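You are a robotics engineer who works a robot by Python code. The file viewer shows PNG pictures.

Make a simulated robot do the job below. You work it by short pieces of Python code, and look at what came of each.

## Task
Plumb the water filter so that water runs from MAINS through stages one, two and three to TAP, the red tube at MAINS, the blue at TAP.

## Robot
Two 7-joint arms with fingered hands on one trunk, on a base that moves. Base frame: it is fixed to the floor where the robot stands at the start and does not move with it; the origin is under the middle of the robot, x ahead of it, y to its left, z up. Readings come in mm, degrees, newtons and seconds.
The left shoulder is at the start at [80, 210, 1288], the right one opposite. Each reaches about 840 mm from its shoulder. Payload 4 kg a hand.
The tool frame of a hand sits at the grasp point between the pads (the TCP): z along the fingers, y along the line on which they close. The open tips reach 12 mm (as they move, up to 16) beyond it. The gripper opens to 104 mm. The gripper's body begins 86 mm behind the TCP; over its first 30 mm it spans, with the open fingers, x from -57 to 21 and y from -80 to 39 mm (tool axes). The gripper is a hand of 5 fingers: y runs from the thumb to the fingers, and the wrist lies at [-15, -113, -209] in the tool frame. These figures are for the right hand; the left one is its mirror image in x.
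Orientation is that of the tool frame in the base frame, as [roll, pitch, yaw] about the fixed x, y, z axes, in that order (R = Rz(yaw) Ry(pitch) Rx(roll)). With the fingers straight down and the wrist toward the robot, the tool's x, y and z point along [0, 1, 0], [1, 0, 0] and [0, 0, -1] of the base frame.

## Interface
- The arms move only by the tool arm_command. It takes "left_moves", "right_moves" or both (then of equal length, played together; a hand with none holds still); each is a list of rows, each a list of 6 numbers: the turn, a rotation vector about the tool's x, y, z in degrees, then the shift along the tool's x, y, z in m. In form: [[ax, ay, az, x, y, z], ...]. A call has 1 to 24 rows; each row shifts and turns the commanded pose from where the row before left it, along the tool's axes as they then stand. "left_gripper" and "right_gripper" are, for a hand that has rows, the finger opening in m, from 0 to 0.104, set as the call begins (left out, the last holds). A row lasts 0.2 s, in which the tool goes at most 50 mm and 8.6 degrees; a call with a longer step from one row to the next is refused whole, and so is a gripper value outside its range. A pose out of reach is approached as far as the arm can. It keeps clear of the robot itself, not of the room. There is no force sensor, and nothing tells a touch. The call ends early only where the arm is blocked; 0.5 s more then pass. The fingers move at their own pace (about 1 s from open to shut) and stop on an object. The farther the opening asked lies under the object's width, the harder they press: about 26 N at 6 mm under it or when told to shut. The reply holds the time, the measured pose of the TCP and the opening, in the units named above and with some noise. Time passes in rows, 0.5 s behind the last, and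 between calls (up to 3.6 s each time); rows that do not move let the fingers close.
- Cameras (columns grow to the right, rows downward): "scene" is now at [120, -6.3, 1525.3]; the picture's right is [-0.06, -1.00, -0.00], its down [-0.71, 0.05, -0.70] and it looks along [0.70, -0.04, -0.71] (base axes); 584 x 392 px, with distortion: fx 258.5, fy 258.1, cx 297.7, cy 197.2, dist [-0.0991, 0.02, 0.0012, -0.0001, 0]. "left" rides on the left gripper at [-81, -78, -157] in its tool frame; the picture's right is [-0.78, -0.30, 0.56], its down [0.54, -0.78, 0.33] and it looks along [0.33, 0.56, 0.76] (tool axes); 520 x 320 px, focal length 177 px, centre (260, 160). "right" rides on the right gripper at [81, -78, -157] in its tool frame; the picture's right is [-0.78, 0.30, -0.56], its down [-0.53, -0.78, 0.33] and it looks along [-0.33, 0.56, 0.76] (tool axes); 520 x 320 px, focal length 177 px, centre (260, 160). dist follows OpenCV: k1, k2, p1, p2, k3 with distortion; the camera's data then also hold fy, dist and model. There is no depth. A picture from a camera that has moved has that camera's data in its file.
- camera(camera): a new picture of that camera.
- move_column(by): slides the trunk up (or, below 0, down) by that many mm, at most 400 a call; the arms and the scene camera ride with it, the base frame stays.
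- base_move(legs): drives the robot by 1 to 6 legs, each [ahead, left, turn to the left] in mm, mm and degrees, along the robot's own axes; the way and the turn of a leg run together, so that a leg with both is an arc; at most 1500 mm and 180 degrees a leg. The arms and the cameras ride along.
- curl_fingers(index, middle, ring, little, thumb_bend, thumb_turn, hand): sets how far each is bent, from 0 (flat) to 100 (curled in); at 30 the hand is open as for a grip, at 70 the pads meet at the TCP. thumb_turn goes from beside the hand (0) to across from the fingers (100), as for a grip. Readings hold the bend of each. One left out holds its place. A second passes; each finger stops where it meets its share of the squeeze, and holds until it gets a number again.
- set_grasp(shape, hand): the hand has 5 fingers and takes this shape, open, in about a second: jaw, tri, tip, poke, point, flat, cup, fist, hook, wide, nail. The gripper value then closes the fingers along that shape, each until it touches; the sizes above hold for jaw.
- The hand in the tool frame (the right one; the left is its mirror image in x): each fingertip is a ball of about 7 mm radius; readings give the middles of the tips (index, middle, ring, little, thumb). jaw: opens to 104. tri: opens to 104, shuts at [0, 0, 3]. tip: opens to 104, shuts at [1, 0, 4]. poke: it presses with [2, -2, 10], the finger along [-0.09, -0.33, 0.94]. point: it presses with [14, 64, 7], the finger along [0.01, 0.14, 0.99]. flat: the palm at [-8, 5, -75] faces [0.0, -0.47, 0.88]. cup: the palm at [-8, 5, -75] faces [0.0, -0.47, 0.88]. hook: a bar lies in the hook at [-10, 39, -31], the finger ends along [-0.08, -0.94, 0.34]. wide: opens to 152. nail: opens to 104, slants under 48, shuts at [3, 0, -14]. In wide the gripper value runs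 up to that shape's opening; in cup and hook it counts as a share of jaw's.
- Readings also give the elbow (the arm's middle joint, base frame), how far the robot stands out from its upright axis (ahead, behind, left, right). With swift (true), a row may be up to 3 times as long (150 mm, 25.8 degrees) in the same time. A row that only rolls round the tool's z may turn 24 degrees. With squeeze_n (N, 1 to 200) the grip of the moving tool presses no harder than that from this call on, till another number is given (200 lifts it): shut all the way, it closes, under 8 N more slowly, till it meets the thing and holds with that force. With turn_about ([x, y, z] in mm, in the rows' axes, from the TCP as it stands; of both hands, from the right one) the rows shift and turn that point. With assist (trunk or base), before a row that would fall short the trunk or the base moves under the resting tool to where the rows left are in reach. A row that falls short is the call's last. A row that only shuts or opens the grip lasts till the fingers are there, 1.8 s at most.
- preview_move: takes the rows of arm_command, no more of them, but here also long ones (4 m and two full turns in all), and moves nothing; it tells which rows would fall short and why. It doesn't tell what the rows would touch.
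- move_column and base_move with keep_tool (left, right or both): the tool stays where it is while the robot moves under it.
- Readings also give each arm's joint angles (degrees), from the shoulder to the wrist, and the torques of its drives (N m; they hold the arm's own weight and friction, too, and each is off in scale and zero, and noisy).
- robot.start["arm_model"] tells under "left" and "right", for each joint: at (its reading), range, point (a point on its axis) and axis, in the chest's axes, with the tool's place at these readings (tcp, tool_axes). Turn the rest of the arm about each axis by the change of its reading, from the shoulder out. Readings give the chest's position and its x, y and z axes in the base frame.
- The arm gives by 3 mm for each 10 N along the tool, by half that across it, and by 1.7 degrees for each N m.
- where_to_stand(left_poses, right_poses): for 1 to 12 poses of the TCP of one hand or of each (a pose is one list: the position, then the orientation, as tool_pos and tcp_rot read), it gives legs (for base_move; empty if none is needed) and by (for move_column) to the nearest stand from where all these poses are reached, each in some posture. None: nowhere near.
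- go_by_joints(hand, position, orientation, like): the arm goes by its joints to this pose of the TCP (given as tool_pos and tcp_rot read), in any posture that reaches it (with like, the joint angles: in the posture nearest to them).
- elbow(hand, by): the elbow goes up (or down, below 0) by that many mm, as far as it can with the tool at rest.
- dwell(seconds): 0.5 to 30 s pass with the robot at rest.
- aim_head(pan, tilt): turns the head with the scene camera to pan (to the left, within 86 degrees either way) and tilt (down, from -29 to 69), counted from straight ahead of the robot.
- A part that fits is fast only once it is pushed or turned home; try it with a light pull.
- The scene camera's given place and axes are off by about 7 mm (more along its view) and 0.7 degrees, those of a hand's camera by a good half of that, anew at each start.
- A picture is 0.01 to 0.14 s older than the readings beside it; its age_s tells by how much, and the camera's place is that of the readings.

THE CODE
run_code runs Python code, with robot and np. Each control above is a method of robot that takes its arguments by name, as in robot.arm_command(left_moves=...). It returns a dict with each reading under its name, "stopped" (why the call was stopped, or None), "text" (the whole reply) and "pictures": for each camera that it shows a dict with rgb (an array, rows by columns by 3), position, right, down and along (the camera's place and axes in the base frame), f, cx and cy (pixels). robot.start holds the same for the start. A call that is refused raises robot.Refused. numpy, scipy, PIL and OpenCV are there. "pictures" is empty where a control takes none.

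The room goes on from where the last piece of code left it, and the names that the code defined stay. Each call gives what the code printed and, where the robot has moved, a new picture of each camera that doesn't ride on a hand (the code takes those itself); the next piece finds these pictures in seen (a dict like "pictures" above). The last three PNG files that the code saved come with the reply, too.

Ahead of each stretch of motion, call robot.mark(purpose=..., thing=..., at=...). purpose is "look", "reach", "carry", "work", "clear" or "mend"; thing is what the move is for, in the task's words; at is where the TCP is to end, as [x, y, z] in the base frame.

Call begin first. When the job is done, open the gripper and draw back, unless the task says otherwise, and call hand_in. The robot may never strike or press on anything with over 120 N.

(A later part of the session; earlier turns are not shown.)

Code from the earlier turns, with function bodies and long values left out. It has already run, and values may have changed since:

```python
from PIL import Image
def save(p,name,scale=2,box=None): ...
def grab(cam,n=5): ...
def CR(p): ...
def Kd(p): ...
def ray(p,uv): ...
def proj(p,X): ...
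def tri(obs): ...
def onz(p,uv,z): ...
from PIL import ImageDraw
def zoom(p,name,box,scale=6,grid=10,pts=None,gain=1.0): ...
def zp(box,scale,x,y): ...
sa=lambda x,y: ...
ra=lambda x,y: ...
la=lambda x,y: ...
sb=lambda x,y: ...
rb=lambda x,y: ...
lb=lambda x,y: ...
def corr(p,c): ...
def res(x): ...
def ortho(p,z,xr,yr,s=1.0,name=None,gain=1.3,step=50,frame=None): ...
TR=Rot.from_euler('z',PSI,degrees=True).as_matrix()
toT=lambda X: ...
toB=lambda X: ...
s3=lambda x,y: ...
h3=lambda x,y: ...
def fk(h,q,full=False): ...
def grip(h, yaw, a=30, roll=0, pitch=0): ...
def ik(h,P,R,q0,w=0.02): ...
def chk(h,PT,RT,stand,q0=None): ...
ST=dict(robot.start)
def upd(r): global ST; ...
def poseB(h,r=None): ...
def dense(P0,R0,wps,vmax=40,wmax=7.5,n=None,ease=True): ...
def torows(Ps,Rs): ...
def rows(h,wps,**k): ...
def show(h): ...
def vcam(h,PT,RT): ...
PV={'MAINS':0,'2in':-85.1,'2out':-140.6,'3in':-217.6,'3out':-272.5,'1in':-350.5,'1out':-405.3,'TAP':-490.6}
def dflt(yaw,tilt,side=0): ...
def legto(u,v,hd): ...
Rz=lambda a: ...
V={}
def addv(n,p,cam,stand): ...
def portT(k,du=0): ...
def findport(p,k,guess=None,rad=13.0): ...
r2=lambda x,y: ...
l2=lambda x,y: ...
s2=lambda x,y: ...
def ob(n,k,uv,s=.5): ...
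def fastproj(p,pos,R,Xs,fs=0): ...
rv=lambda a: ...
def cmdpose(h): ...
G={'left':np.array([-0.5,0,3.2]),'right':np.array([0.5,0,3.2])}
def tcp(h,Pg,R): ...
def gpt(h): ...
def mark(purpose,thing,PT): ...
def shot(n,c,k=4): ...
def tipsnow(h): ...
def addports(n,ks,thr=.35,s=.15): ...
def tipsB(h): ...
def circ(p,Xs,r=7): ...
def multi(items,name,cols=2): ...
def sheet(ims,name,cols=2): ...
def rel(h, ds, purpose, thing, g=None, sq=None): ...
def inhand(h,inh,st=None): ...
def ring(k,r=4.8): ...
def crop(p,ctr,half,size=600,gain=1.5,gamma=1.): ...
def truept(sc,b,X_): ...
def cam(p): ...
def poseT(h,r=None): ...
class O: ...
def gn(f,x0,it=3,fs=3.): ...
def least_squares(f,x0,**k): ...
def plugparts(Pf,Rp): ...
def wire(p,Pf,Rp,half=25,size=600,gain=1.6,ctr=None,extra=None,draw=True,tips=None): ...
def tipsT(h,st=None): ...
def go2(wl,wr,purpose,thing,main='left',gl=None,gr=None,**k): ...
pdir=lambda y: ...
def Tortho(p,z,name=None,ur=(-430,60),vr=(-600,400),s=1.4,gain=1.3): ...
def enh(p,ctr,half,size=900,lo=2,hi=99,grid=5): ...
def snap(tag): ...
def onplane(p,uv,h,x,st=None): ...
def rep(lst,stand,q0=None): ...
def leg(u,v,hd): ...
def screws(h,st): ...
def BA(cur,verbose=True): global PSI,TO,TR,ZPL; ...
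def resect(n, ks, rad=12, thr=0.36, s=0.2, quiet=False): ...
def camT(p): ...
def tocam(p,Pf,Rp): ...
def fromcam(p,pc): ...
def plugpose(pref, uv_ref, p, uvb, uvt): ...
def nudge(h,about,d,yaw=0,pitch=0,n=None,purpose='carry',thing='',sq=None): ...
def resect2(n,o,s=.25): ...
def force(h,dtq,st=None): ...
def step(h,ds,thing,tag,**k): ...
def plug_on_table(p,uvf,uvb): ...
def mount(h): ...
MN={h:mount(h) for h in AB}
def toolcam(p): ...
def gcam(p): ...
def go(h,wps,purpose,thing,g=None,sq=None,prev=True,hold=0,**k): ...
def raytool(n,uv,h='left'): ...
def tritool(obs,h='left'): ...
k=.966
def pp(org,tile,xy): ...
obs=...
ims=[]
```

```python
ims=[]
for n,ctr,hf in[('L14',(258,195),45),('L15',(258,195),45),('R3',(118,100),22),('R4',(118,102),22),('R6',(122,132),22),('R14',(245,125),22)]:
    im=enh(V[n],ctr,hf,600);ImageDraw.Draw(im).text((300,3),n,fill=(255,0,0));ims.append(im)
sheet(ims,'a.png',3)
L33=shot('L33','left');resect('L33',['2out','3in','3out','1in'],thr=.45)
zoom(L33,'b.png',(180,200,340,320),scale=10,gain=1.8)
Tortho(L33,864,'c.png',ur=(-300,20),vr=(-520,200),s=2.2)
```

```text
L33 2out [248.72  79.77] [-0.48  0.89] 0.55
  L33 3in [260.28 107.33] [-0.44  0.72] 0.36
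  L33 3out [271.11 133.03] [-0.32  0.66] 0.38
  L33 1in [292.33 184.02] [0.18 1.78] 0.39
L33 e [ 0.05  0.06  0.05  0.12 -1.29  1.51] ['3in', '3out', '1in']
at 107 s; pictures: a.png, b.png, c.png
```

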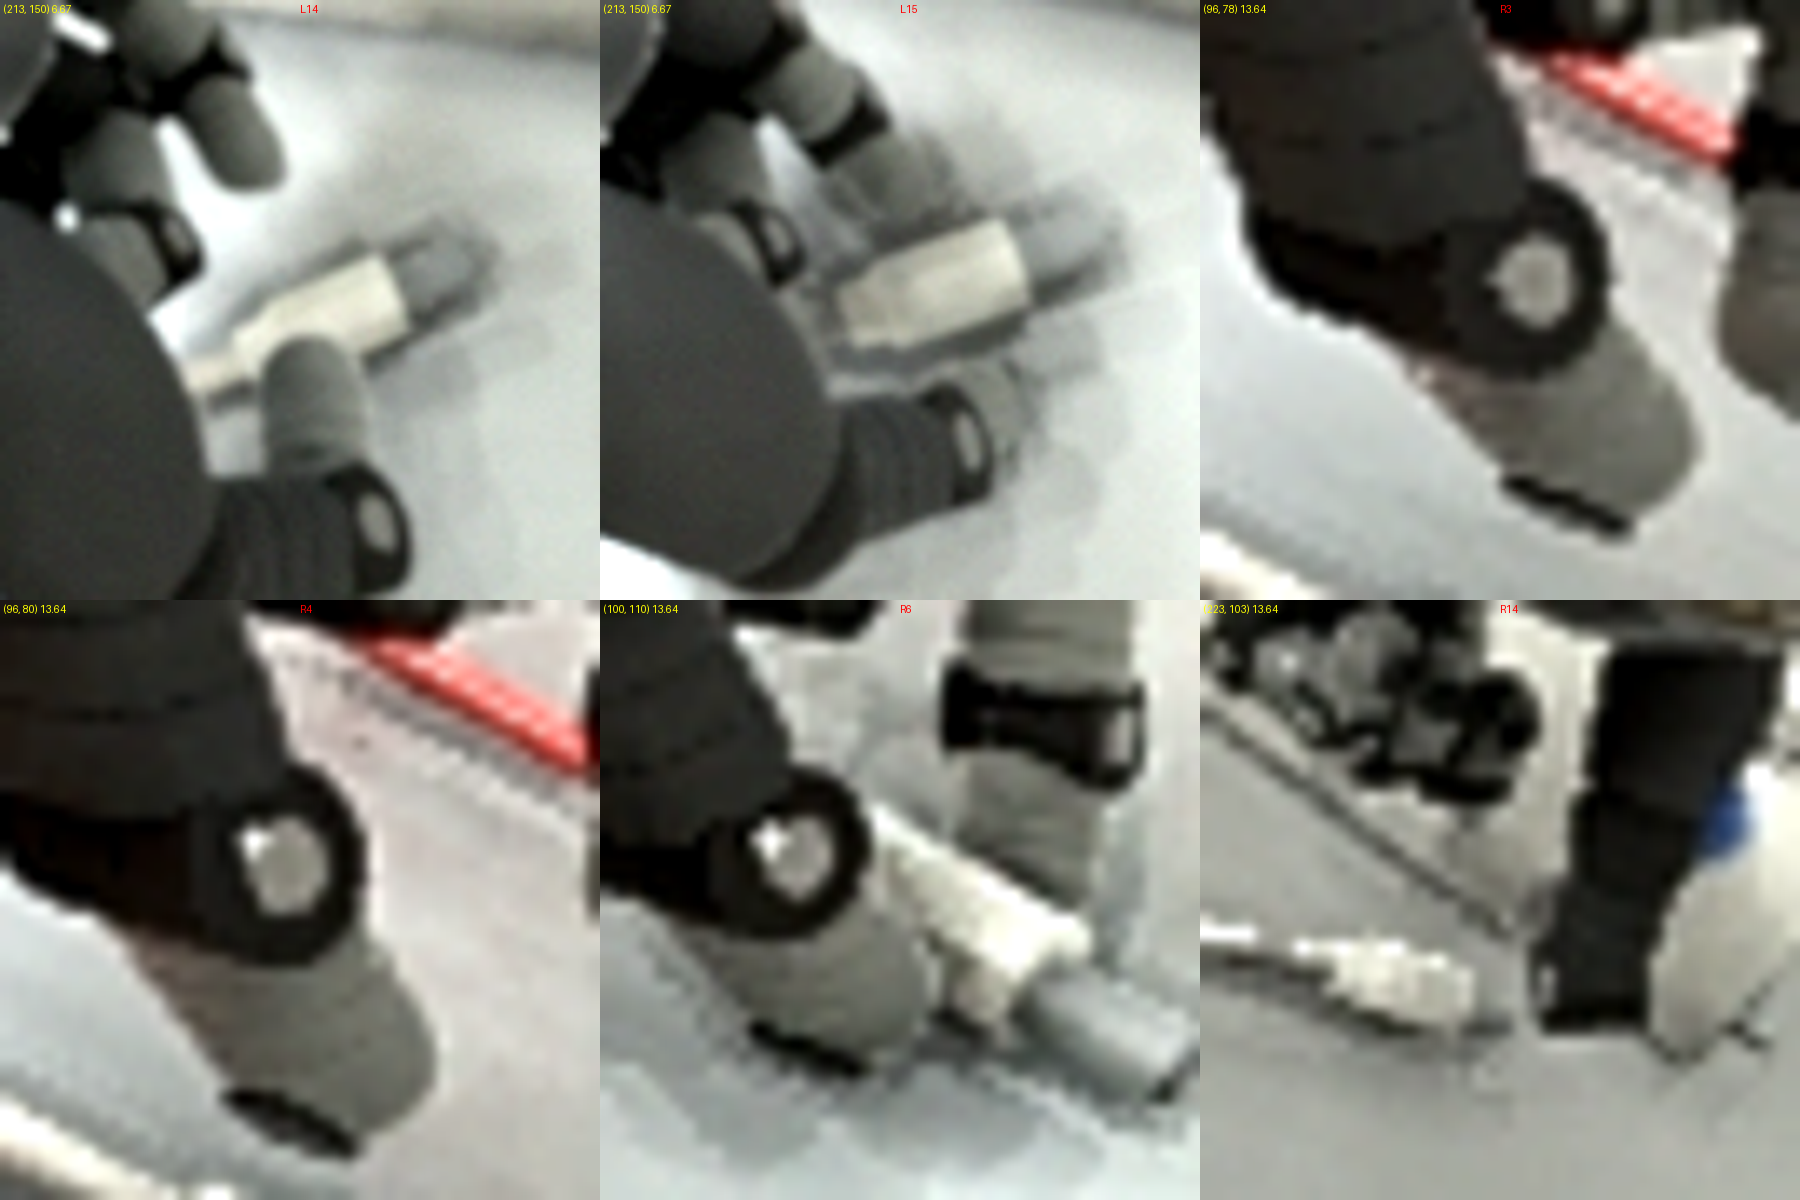

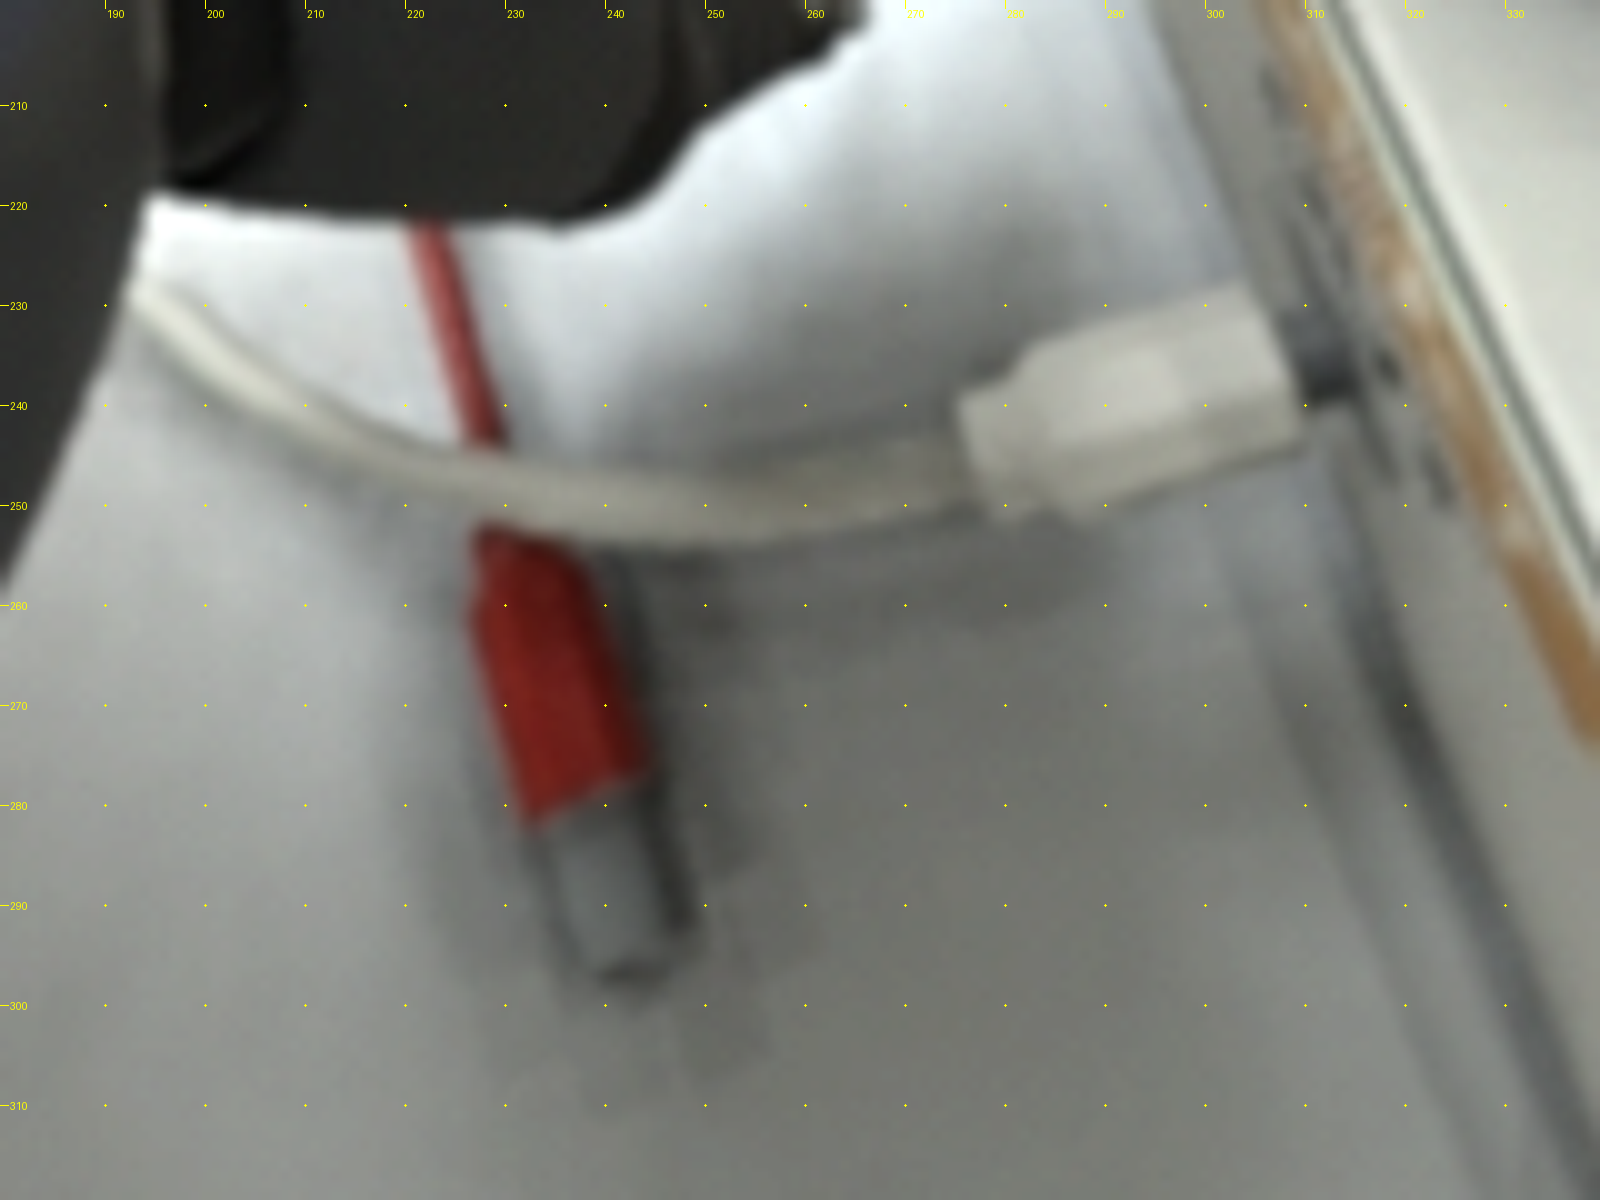

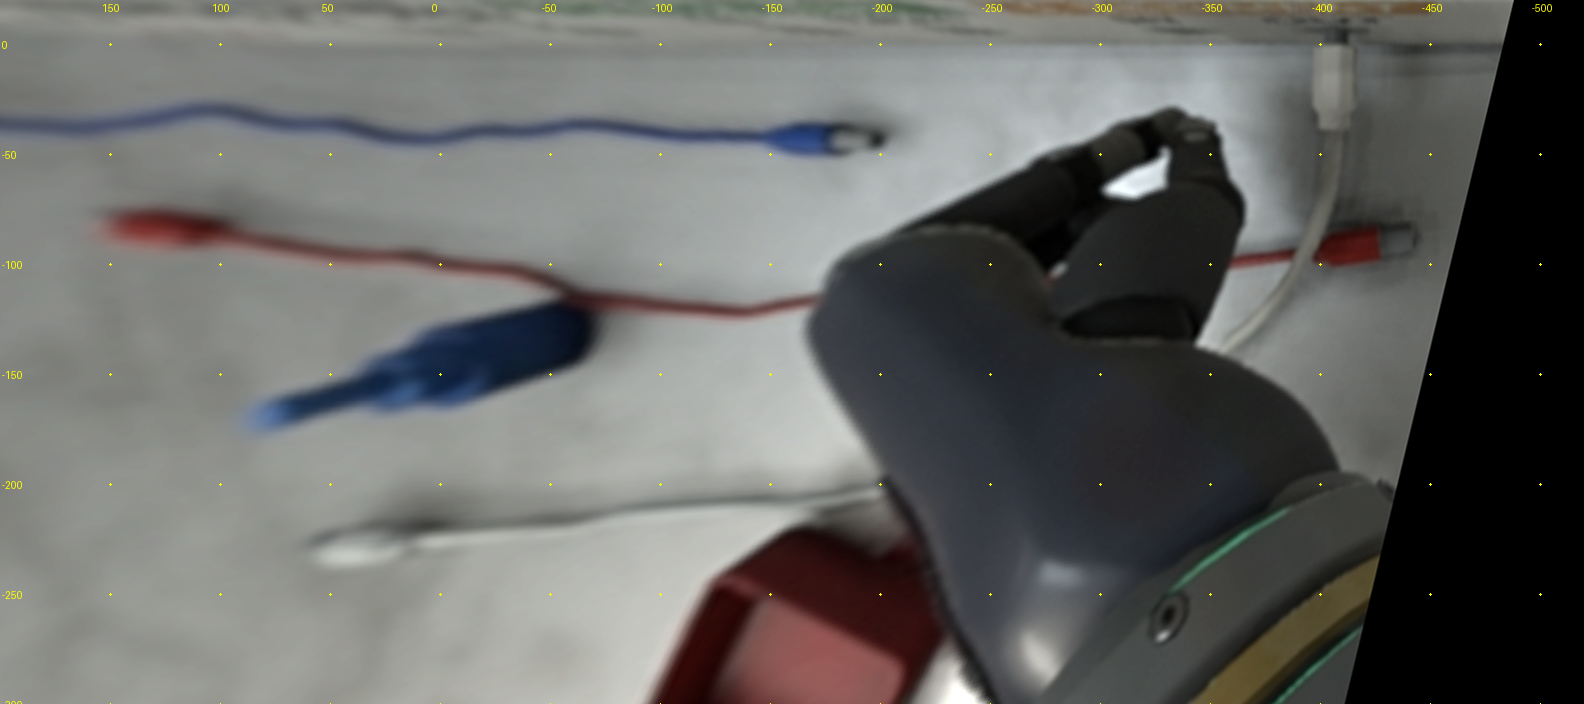

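```python
def rel_tip(n,uv,i=4):
    o,v=raytool(n,uv);return o-np.array(V[n]['st']['left_fingertips'][i]),v
# nail ends as seen from the thumb side, assumed symmetric about the tip's x
for n,a,b in[('R4',(112.0,116.0),(121.7,119.7)),('R6',(100+152/13.64-.5,110+430/13.64-.5),(100+268/13.64-.5,110+468/13.64-.5))]:
    (o1,v1),(o2,v2)=rel_tip(n,a),rel_tip(n,b)
    def f(x):
        A=np.array([x[0],x[1],x[2]]);B=np.array([-x[0],x[1],x[2]]);return np.r_[np.cross(A-o1,v1),np.cross(B-o2,v2)]
    s=least_squares(f,[7,0,5]);print(n,'half width,y,z',s.x,s.fun)
    o,v=raytool(n,a);print(' view',v)
for n,uv in[('R22',(284.2,41)),('R24',(283.5,39))]:
    o,v=rel_tip(n,uv);print(n,o+v*(7-o[0])/v[0])
# housing
ims=[]
for n in['S28','S31','S32','S20','S27','S11','S12','S4']:
    p=V[n];P,R=poseT('left',p['st']);X=P+R@np.array([-81,-78,-157.]);uv=proj(cam(p),toB(X));o,_=camT(p)
    d=np.linalg.norm(o-X);im=crop(p,uv,20,440,1.6);dr=ImageDraw.Draw(im);b=(int(uv[0]-20),int(uv[1]-20))
    f=lambda q:tuple((proj(cam(p),toB(q))+.5-b)*11)
    Rm=R@MN['left'][1]
    for i,col in enumerate([(255,0,0),(0,255,0),(0,128,255)]): dr.line([f(X),f(X+20*Rm[:,i])],fill=col,width=2)
    dr.text((200,3),'%s d %.0f'%(n,d),fill=(255,255,0));ims.append(im)
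sheet(ims,'a.png',4)
print(MN['left'])
```

```text
R4 half width,y,z [ 5.49 -8.89  4.81] [-0.98  0.65  0.35  1.01 -0.63 -0.32]
 view [0.6  0.71 0.37]
R6 half width,y,z [ 5.53 -9.37  4.9 ] [-0.79  0.48  0.34  0.81 -0.46 -0.32]
 view [0.6  0.66 0.46]
R22 [ 7.   -6.98  2.07]
R24 [ 7.   -5.63  4.3 ]
(array([ -81.06,  -78.57, -155.94]), array([[-0.78,  0.53,  0.33],
       [-0.3 , -0.78,  0.56],
       [ 0.56,  0.33,  0.76]]))
at 107 s; pictures: a.png
```

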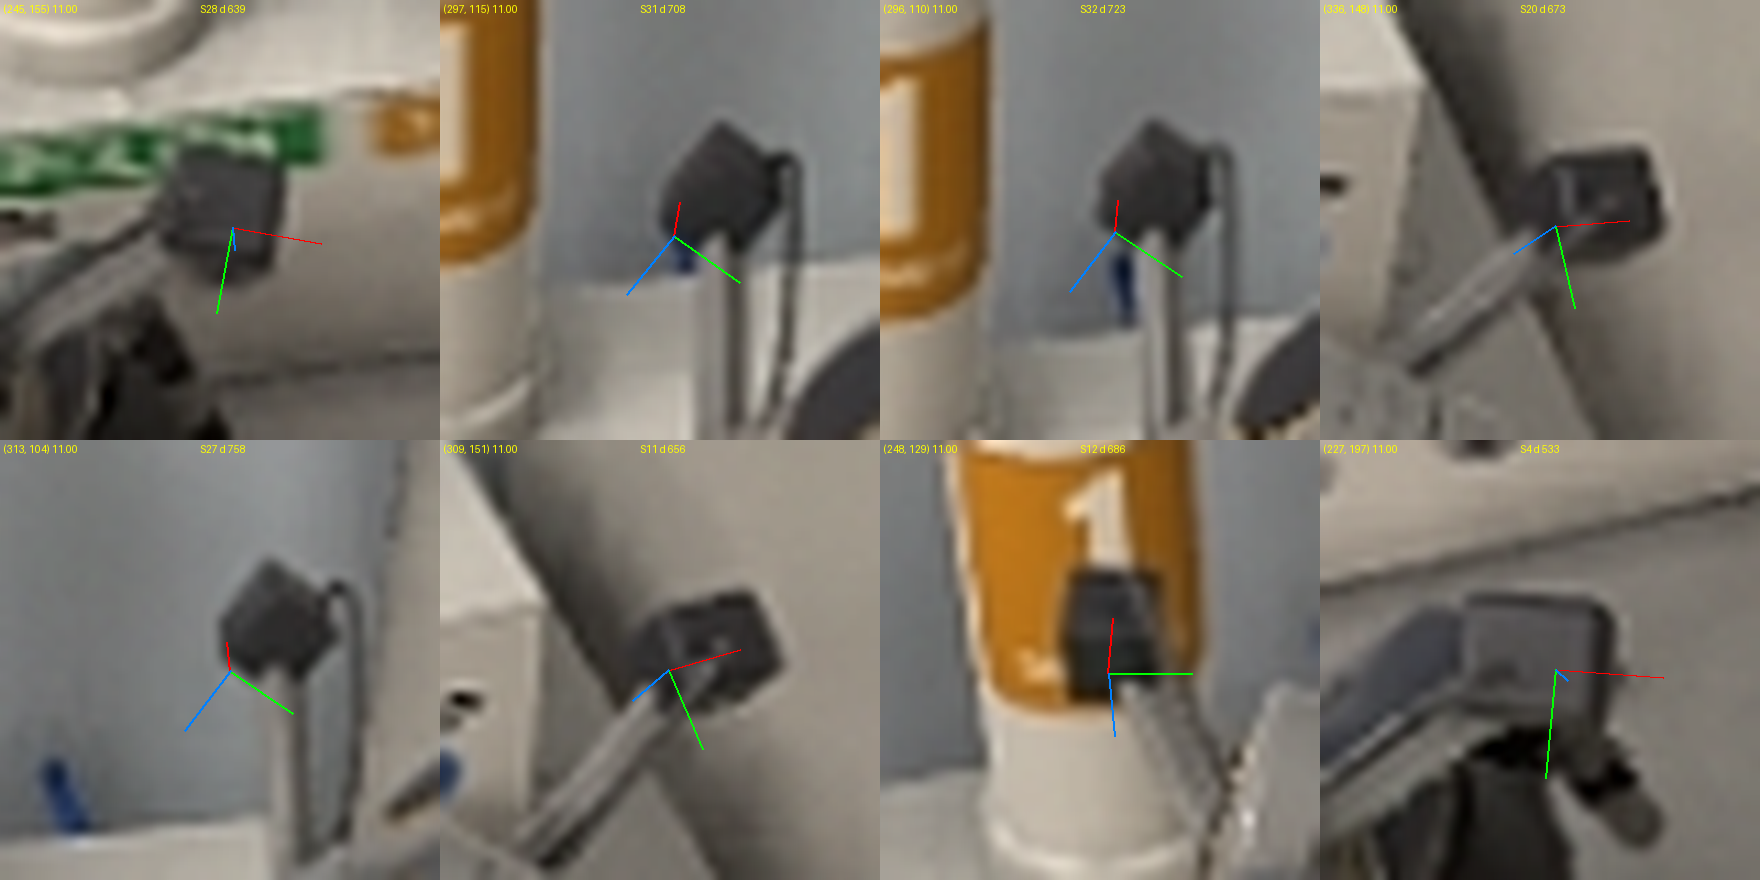

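```python
print([ (j['range']) for j in robot.start['arm_model']['left']['joints']] if 'joints' in robot.start['arm_model']['left'] else robot.start['arm_model']['left'])
print(toT(ST['chest position']),ST['left_joint angles'])
def clear(h,P,R):
    s=1 if h=='right' else -1;T=P-R@G[h]
    pts=[(np.array([85*s,-85,-167.]),20)]+[(np.array([85*s,-85,-167.])*(1-t)+np.array([10*s,-105,-190.])*t,9) for t in np.linspace(.2,1,5)]
    return round(min(np.hypot(*((T+R@x)[:2]-[50,v]))-27.5-r for x,r in pts for v in(-115,-250,-385)),1)
for a in(5,8,10,12,15):
    for h,k in[('left','1in'),('left','3in'),('left','3out'),('right','TAP'),('right','2out'),('right','2in')]:
        print(a,h,k,[(r,clear(h,np.array([-17,PV[k],909.]),grip(h,0,a,r))) for r in(-6,-3,0,5,10,15,20)])
q0=ST['left_joint angles']
z=toT(ST['chest position'])[2]
for a in (6,10):
    rep([('redR','left',(-100,-340,864),-84,a,0),('1in','left',(-17,PV['1in'],906),0,a,-2),('3in','left',(-17,PV['3in'],906),0,a,-2),('3out','left',(-17,PV['3out'],906),0,a,14),('blueR','left',(-42,-172,864),-90,a,-3),('w2R','left',(-341,112,864),-90,a,0)],(-703,-252,-40,z),q0)
```

```text
{'at': [-33.3, 53.93, 29.18, 95.81, -28.13, -103.35, -10.04], 'range': [[-107.0, 107.0], [-66.0, 124.0], [-147.0, 147.0], [2.0, 147.0], [-164.0, 164.0], [-115.0, 115.0], [-172.0, 172.0]], 'point': [[77.0, 210.6, 70.2], [77.1, 210.6, 0.2], [138.0, 170.6, -52.7], [266.3, 74.9, -190.1], [311.3, 99.8, -106.6], [438.5, 134.4, 49.1], [480.8, 134.4, -6.7]], 'axis': [[-0.0022, 0.0005, 1.0], [-0.549, -0.8358, -0.0008], [-0.6769, 0.444, 0.5871], [-0.2404, -0.8872, 0.3939], [-0.6236, -0.1698, -0.7631], [0.1387, -0.9847, 0.1058], [-0.6045, 0.0005, 0.7966]], 'slides': [False, False, False, False, False, False, False], 'tcp': [552.6, 119.3, -159.8], 'tool_axes': [[0.0002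, 1.0, -0.0005], [1.0, -0.0002, 0.0034], [0.0034, -0.0005, -1.0]]}
[-702.36 -252.34 1250.27] [-24.1, 56.2, 54.8, 51.9, -86.5, -89.4, 124.4]
5 left 1in [(-6, np.float64(28.5)), (-3, np.float64(19.6)), (0, np.float64(10.4)), (5, np.float64(-5.3)), (10, np.float64(-21.6)), (15, np.float64(-38.0)), (20, np.float64(-39.1))]
5 left 3in [(-6, np.float64(11.9)), (-3, np.float64(19.3)), (0, np.float64(10.2)), (5, np.float64(-5.6)), (10, np.float64(-21.8)), (15, np.float64(-38.2)), (20, np.float64(-38.9))]
5 left 3out [(-6, np.float64(-43.3)), (-3, np.float64(-35.1)), (0, np.float64(-26.1)), (5, np.float64(-10.4)), (10, np.float64(5.9)), (15, np.float64(17.6)), (20, np.float64(0.6))]
5 right TAP [(-6, np.float64(-34.3)), (-3, np.float64(-25.5)), (0, np.float64(-16.4)), (5, np.float64(-0.6)), (10, np.float64(15.6)), (15, np.float64(32.3)), (20, np.float64(49.3))]
5 right 2out [(-6, np.float64(27.1)), (-3, np.float64(18.2)), (0, np.float64(9.1)), (5, np.float64(-6.7)), (10, np.float64(-22.9)), (15, np.float64(-39.3)), (20, np.float64(-37.8))]
5 right 2in [(-6, np.float64(83.3)), (-3, np.float64(74.4)), (0, np.float64(65.2)), (5, np.float64(49.5)), (10, np.float64(33.2)), (15, np.float64(16.5)), (20, np.float64(-0.5))]
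8 left 1in [(-6, np.float64(29.1)), (-3, np.float64(20.0)), (0, np.float64(10.7)), (5, np.float64(-5.2)), (10, np.float64(-21.5)), (15, np.float64(-37.0)), (20, np.float64(-36.3))]
8 left 3in [(-6, np.float64(11.8)), (-3, np.float64(19.8)), (0, np.float64(10.5)), (5, np.float64(-5.5)), (10, np.float64(-21.7)), (15, np.float64(-37.2)), (20, np.float64(-36.1))]
8 left 3out [(-6, np.float64(-40.4)), (-3, np.float64(-33.9)), (0, np.float64(-25.3)), (5, np.float64(-9.6)), (10, np.float64(6.8)), (15, np.float64(16.9)), (20, np.float64(-0.2))]
8 right TAP [(-6, np.float64(-33.3)), (-3, np.float64(-24.9)), (0, np.float64(-15.8)), (5, np.float64(0.0)), (10, np.float64(16.5)), (15, np.float64(33.4)), (20, np.float64(50.6))]
8 right 2out [(-6, np.float64(27.7)), (-3, np.float64(18.7)), (0, np.float64(9.4)), (5, np.float64(-6.5)), (10, np.float64(-22.8)), (15, np.float64(-38.0)), (20, np.float64(-35.2))]
8 right 2in [(-6, np.float64(83.8)), (-3, np.float64(74.7)), (0, np.float64(65.4)), (5, np.float64(49.3)), (10, np.float64(32.8)), (15, np.float64(15.9)), (20, np.float64(-1.3))]
10 left 1in [(-6, np.float64(30.1)), (-3, np.float64(21.0)), (0, np.float64(11.8)), (5, np.float64(-3.9)), (10, np.float64(-19.5)), (15, np.float64(-32.5)), (20, np.float64(-31.3))]
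10 left 3in [(-6, np.float64(12.7)), (-3, np.float64(20.8)), (0, np.float64(11.5)), (5, np.float64(-4.2)), (10, np.float64(-19.7)), (15, np.float64(-32.6)), (20, np.float64(-31.2))]
10 left 3out [(-6, np.float64(-34.3)), (-3, np.float64(-30.0)), (0, np.float64(-22.7)), (5, np.float64(-7.9)), (10, np.float64(8.3)), (15, np.float64(17.4)), (20, np.float64(0.4))]
10 right TAP [(-6, np.float64(-29.6)), (-3, np.float64(-22.4)), (0, np.float64(-13.9)), (5, np.float64(1.5)), (10, np.float64(17.8)), (15, np.float64(34.7)), (20, np.float64(51.9))]
10 right 2out [(-6, np.float64(28.7)), (-3, np.float64(19.7)), (0, np.float64(10.5)), (5, np.float64(-5.2)), (10, np.float64(-20.7)), (15, np.float64(-33.1)), (20, np.float64(-30.5))]
10 right 2in [(-6, np.float64(84.4)), (-3, np.float64(75.3)), (0, np.float64(65.9)), (5, np.float64(49.8)), (10, np.float64(33.2)), (15, np.float64(16.3)), (20, np.float64(-0.6))]
12 left 1in [(-6, np.float64(31.6)), (-3, np.float64(22.6)), (0, np.float64(13.5)), (5, np.float64(-1.8)), (10, np.float64(-16.3)), (15, np.float64(-26.9)), (20, np.float64(-25.6))]
12 left 3in [(-6, np.float64(14.2)), (-3, np.float64(22.4)), (0, np.float64(13.2)), (5, np.float64(-2.0)), (10, np.float64(-16.5)), (15, np.float64(-27.0)), (20, np.float64(-25.5))]
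12 left 3out [(-6, np.float64(-28.0)), (-3, np.float64(-24.9)), (0, np.float64(-18.8)), (5, np.float64(-5.2)), (10, np.float64(10.4)), (15, np.float64(18.5)), (20, np.float64(2.0))]
12 right TAP [(-6, np.float64(-24.7)), (-3, np.float64(-18.6)), (0, np.float64(-11.0)), (5, np.float64(3.7)), (10, np.float64(19.6)), (15, np.float64(36.4)), (20, np.float64(53.6))]
12 right 2out [(-6, np.float64(30.3)), (-3, np.float64(21.3)), (0, np.float64(12.2)), (5, np.float64(-3.0)), (10, np.float64(-17.3)), (15, np.float64(-27.3)), (20, np.float64(-24.9))]
12 right 2in [(-6, np.float64(85.4)), (-3, np.float64(76.2)), (0, np.float64(66.8)), (5, np.float64(50.7)), (10, np.float64(34.2)), (15, np.float64(17.5)), (20, np.float64(1.0))]
15 left 1in [(-6, np.float64(34.7)), (-3, np.float64(26.0)), (0, np.float64(17.2)), (5, np.float64(3.0)), (10, np.float64(-9.7)), (15, np.float64(-17.7)), (20, np.float64(-16.4))]
15 left 3in [(-6, np.float64(17.7)), (-3, np.float64(25.7)), (0, np.float64(17.0)), (5, np.float64(2.7)), (10, np.float64(-9.9)), (15, np.float64(-17.8)), (20, np.float64(-16.3))]
15 left 3out [(-6, np.float64(-18.4)), (-3, np.float64(-16.3)), (0, np.float64(-11.5)), (5, np.float64(0.2)), (10, np.float64(14.6)), (15, np.float64(21.5)), (20, np.float64(5.9))]
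15 right TAP [(-6, np.float64(-16.1)), (-3, np.float64(-11.5)), (0, np.float64(-5.0)), (5, np.float64(8.2)), (10, np.float64(23.4)), (15, np.float64(39.7)), (20, np.float64(56.6))]
15 right 2out [(-6, np.float64(33.4)), (-3, np.float64(24.7)), (0, np.float64(16.0)), (5, np.float64(1.9)), (10, np.float64(-10.6)), (15, np.float64(-18.0)), (20, np.float64(-15.9))]
15 right 2in [(-6, np.float64(87.4)), (-3, np.float64(78.2)), (0, np.float64(68.9)), (5, np.float64(52.9)), (10, np.float64(36.6)), (15, np.float64(20.5)), (20, np.float64(5.0))]
stand (-703, -252, -40, np.float64(1250.2662428580509))
  redR left err 0.0 [-25.  20.  43.  93. -25. -71.  28.] elb [-483. -226.  963.] wr [-217. -315. 1071.] d 385
  1in left err 0.0 [ -5.  70.  55.  20. -88. -97. 121.] elb [-323. -348. 1137.] wr [ -54. -478. 1108.] d 584
  3in left err 0.0 [ -8.  58.  58.  53. -86. -90.  95.] elb [-353. -335. 1082.] wr [ -54. -343. 1108.] d 518
  3out left err 0.0 [ -9.  61.  63.  56. -75. -90.  93.] elb [-352. -348. 1100.] wr [ -54. -339. 1134.] d 510
  blueR left err 0.0 [  4.  21.  47.  92.  -1. -68. -13.] elb [-441. -208.  965.] wr [-166. -135. 1064.] d 390
  w2R left err 0.0 [ -1. -18. 109. 102.  53. -93. -55.] elb [-585. -100.  962.] wr [-454.  149. 1071.] d 345
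stand (-703, -252, -40, np.float64(1250.2662428580509))
  redR left err 0.0 [-24.  18.  43.  94. -20. -70.  28.] elb [-486. -216.  960.] wr [-218. -301. 1068.] d 379
  1in left err 0.0 [ -9.  67.  55.  27. -88. -95. 121.] elb [-342. -356. 1123.] wr [ -68. -478. 1105.] d 574
  3in left err 0.0 [-10.  56.  59.  58. -85. -87.  97.] elb [-367. -337. 1072.] wr [ -68. -343. 1105.] d 506
  3out left err 0.0 [-12.  59.  63.  61. -73. -87.  95.] elb [-366. -350. 1090.] wr [ -68. -340. 1131.] d 498
  blueR left err 0.0 [  5.  21.  49.  91.   3. -69. -15.] elb [-437. -208.  966.] wr [-166. -121. 1061.] d 392
  w2R left err 0.0 [ -6. -20. 113.  99.  56. -95. -53.] elb [-587.  -87.  965.] wr [-454.  163. 1068.] d 358
at 107 s; pictures: none, as the robot has not moved
```

```python
print(plug_on_table(L33,(238.6,279.6),(231.5,254)))
for uv in[(222,223),(226.5,241)]: print(toT(onz(cam(L33),uv,864)))
TILT=7
go('left',[((-80,-346,902),grip('left',-50,14,0),16),((-102,-337,874),grip('left',-85,TILT,0),10)],'mend','red tube',g=22,wmax=8)
L34=shot('L34','left');resect('L34',['2in','2out','3in','3out','1in','TAP'])
print(gcam(L34),ST['left_fingertips'])
Image.fromarray(np.clip(L34['rgb']*1.5,0,255).astype(np.uint8)).resize((1560,960),Image.BICUBIC).save('a.png')
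Tortho(L34,864,'c.png',ur=(-200,20),vr=(-500,-250),s=5,gain=2)
```

```text
(array([ -88.96, -427.17,  867.81]), np.float64(-82.82953071638825))
[ -99.6  -360.3   863.95]
[ -97.18 -383.77  863.95]
13 rows; pinch [-102.17 -335.39  872.3 ] err [-0.16  1.62 -1.7 ] rot err [-0.05  0.27  0.05] open 19.4 q [-37.7, 25.6, 62.3, 96.9, -27.4, -70.7, 17.3] elb [-499. -263.  977.]
  L34 2in [115.36 188.94] [8.   2.99] 0.89
  L34 2out [131.6  172.96] [2.17 0.72] 0.61
  L34 3in [182.94 157.56] [17.73  7.55] 0.44
  L34 3out [206.83 141.47] [12.09  9.8 ] 0.46
  L34 1in [243.94 101.06] [ 0.18 -0.16] 0.2
  L34 TAP [364.49  25.5 ] [-0.13 -0.66] 0.6
L34 e [-0.01 -0.01 -0.01 -0.16  0.13  0.03] ['1in']
[-102.19 -337.01  873.45] [[0.1, 17.6, 4.6], [8.6, -3.7, -46.6], [24.7, -7.2, -54.6], [35.6, -8.0, -62.1], [1.0, -19.1, 2.7]]
at 112 s; pictures: scene, a.png, c.png
```

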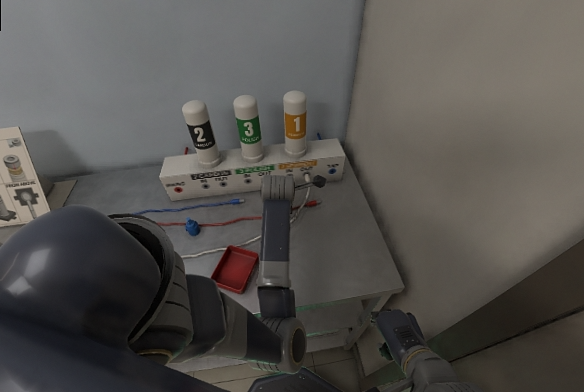

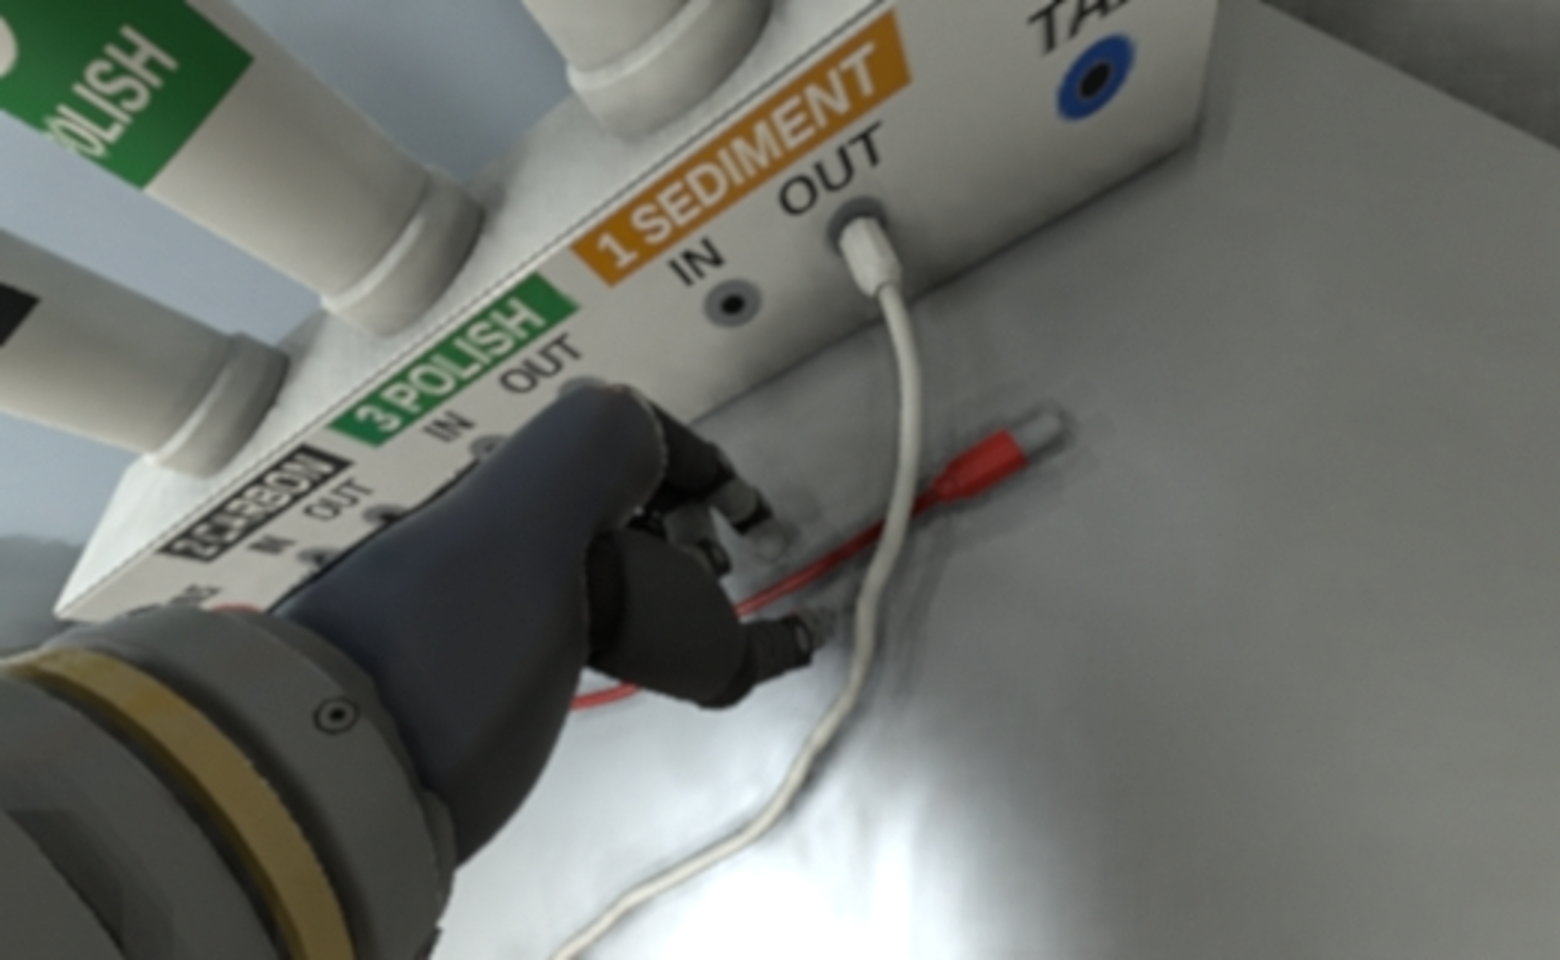

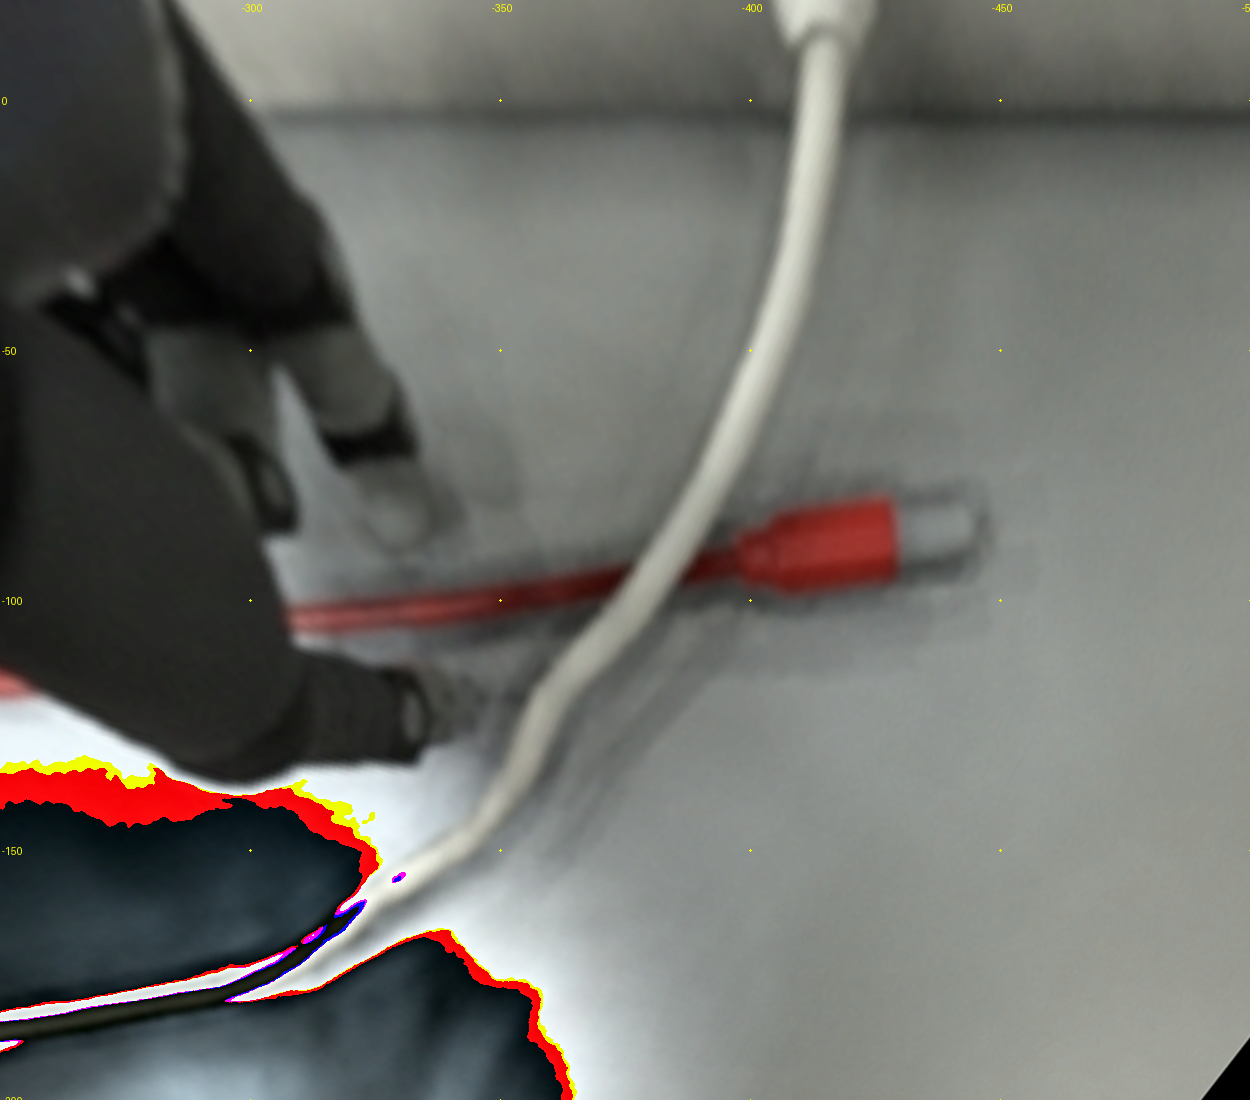

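```python
tq0=np.array(ST['left_joint torques'])
rel('left',[(0.4,0,-4.5),(0,0,-3.5)],'mend','red tube')
L35=shot('L35','left');resect('L35',['1in'],quiet=True)
P,R=toolcam(L35);print('open',gcam(L35),np.array(ST['left_fingertips'])[[0,4]]@R.T+P,force('left',np.array(ST['left_joint torques'])-tq0)[0])
rel('left',[(0,0,0)],'mend','red tube',g=0,sq=12)
L36=shot('L36','left');resect('L36',['1in'],quiet=True)
P,R=toolcam(L36);print('shut',gcam(L36),np.array(ST['left_fingertips'])[[0,4]]@R.T+P,force('left',np.array(ST['left_joint torques'])-tq0)[0])
d=-pdir(-85)
rel('left',[d*s+[0,0,z] for s,z in[(5,.6),(10,.4),(14,0),(16,0),(16,0),(16,0),(12,0),(6,0)]],'mend','red tube')
L37=shot('L37','left');resect('L37',['3out','1in'],quiet=True)
P,R=toolcam(L37);print('dragged',gcam(L37),np.array(ST['left_fingertips'])[[0,4]]@R.T+P)
sheet([enh(L35,(265,195),30,600),enh(L36,(265,195),30,600),enh(L37,(265,195),30,600)],'b.png',3)
Image.fromarray(np.clip(L37['rgb']*1.5,0,255).astype(np.uint8)).resize((1560,960),Image.BICUBIC).save('a.png')
```

```text
pinch [-103.25 -334.68  867.89] moved [-1.09  0.72 -4.4 ] turn [-0.09 -0.11  0.11] open 19.6 stopped None tq [-0.48, 6.77, -1.79, 5.65, -0.12, 0.25, 0.02]
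L35 e [ 0.05 -0.02 -0.   -0.2  -0.5  -0.19] ['1in']
open [-102.44 -337.23  867.54] [[ -84.91 -335.71  866.36]
 [-121.56 -337.83  868.28]] [ 1.43 -0.39 -5.5 ]
pinch [-103.02 -335.12  868.19] moved [ 0.22 -0.45  0.3 ] turn [ 0.01 -0.1   0.11] open 0.2 stopped None tq [0.56, 5.64, -1.02, 4.37, -0.18, -0.09, -0.03]
L36 e [ 0.07  0.05  0.02  0.62 -0.74 -0.19] ['1in']
shut [-102.18 -337.43  867.48] [[ -93.78 -337.16  866.1 ]
 [-113.04 -338.34  867.9 ]] [ 2.48  0.06 -9.56]
pinch [-110.52 -243.27  868.1 ] moved [-7.49 91.86 -0.1 ] turn [-0.22  0.08 -0.14] open 0.2 stopped None tq [1.17, 4.36, -0.44, 6.45, -0.54, 0.25, -0.15]
L37 e [-0.04  0.04 -0.02  0.3   0.4   0.23] ['3out', '1in']
dragged [-110.88 -245.08  868.63] [[-106.33 -246.54  868.24]
 [-119.95 -247.    868.02]]
at 116 s; pictures: scene, b.png, a.png
```

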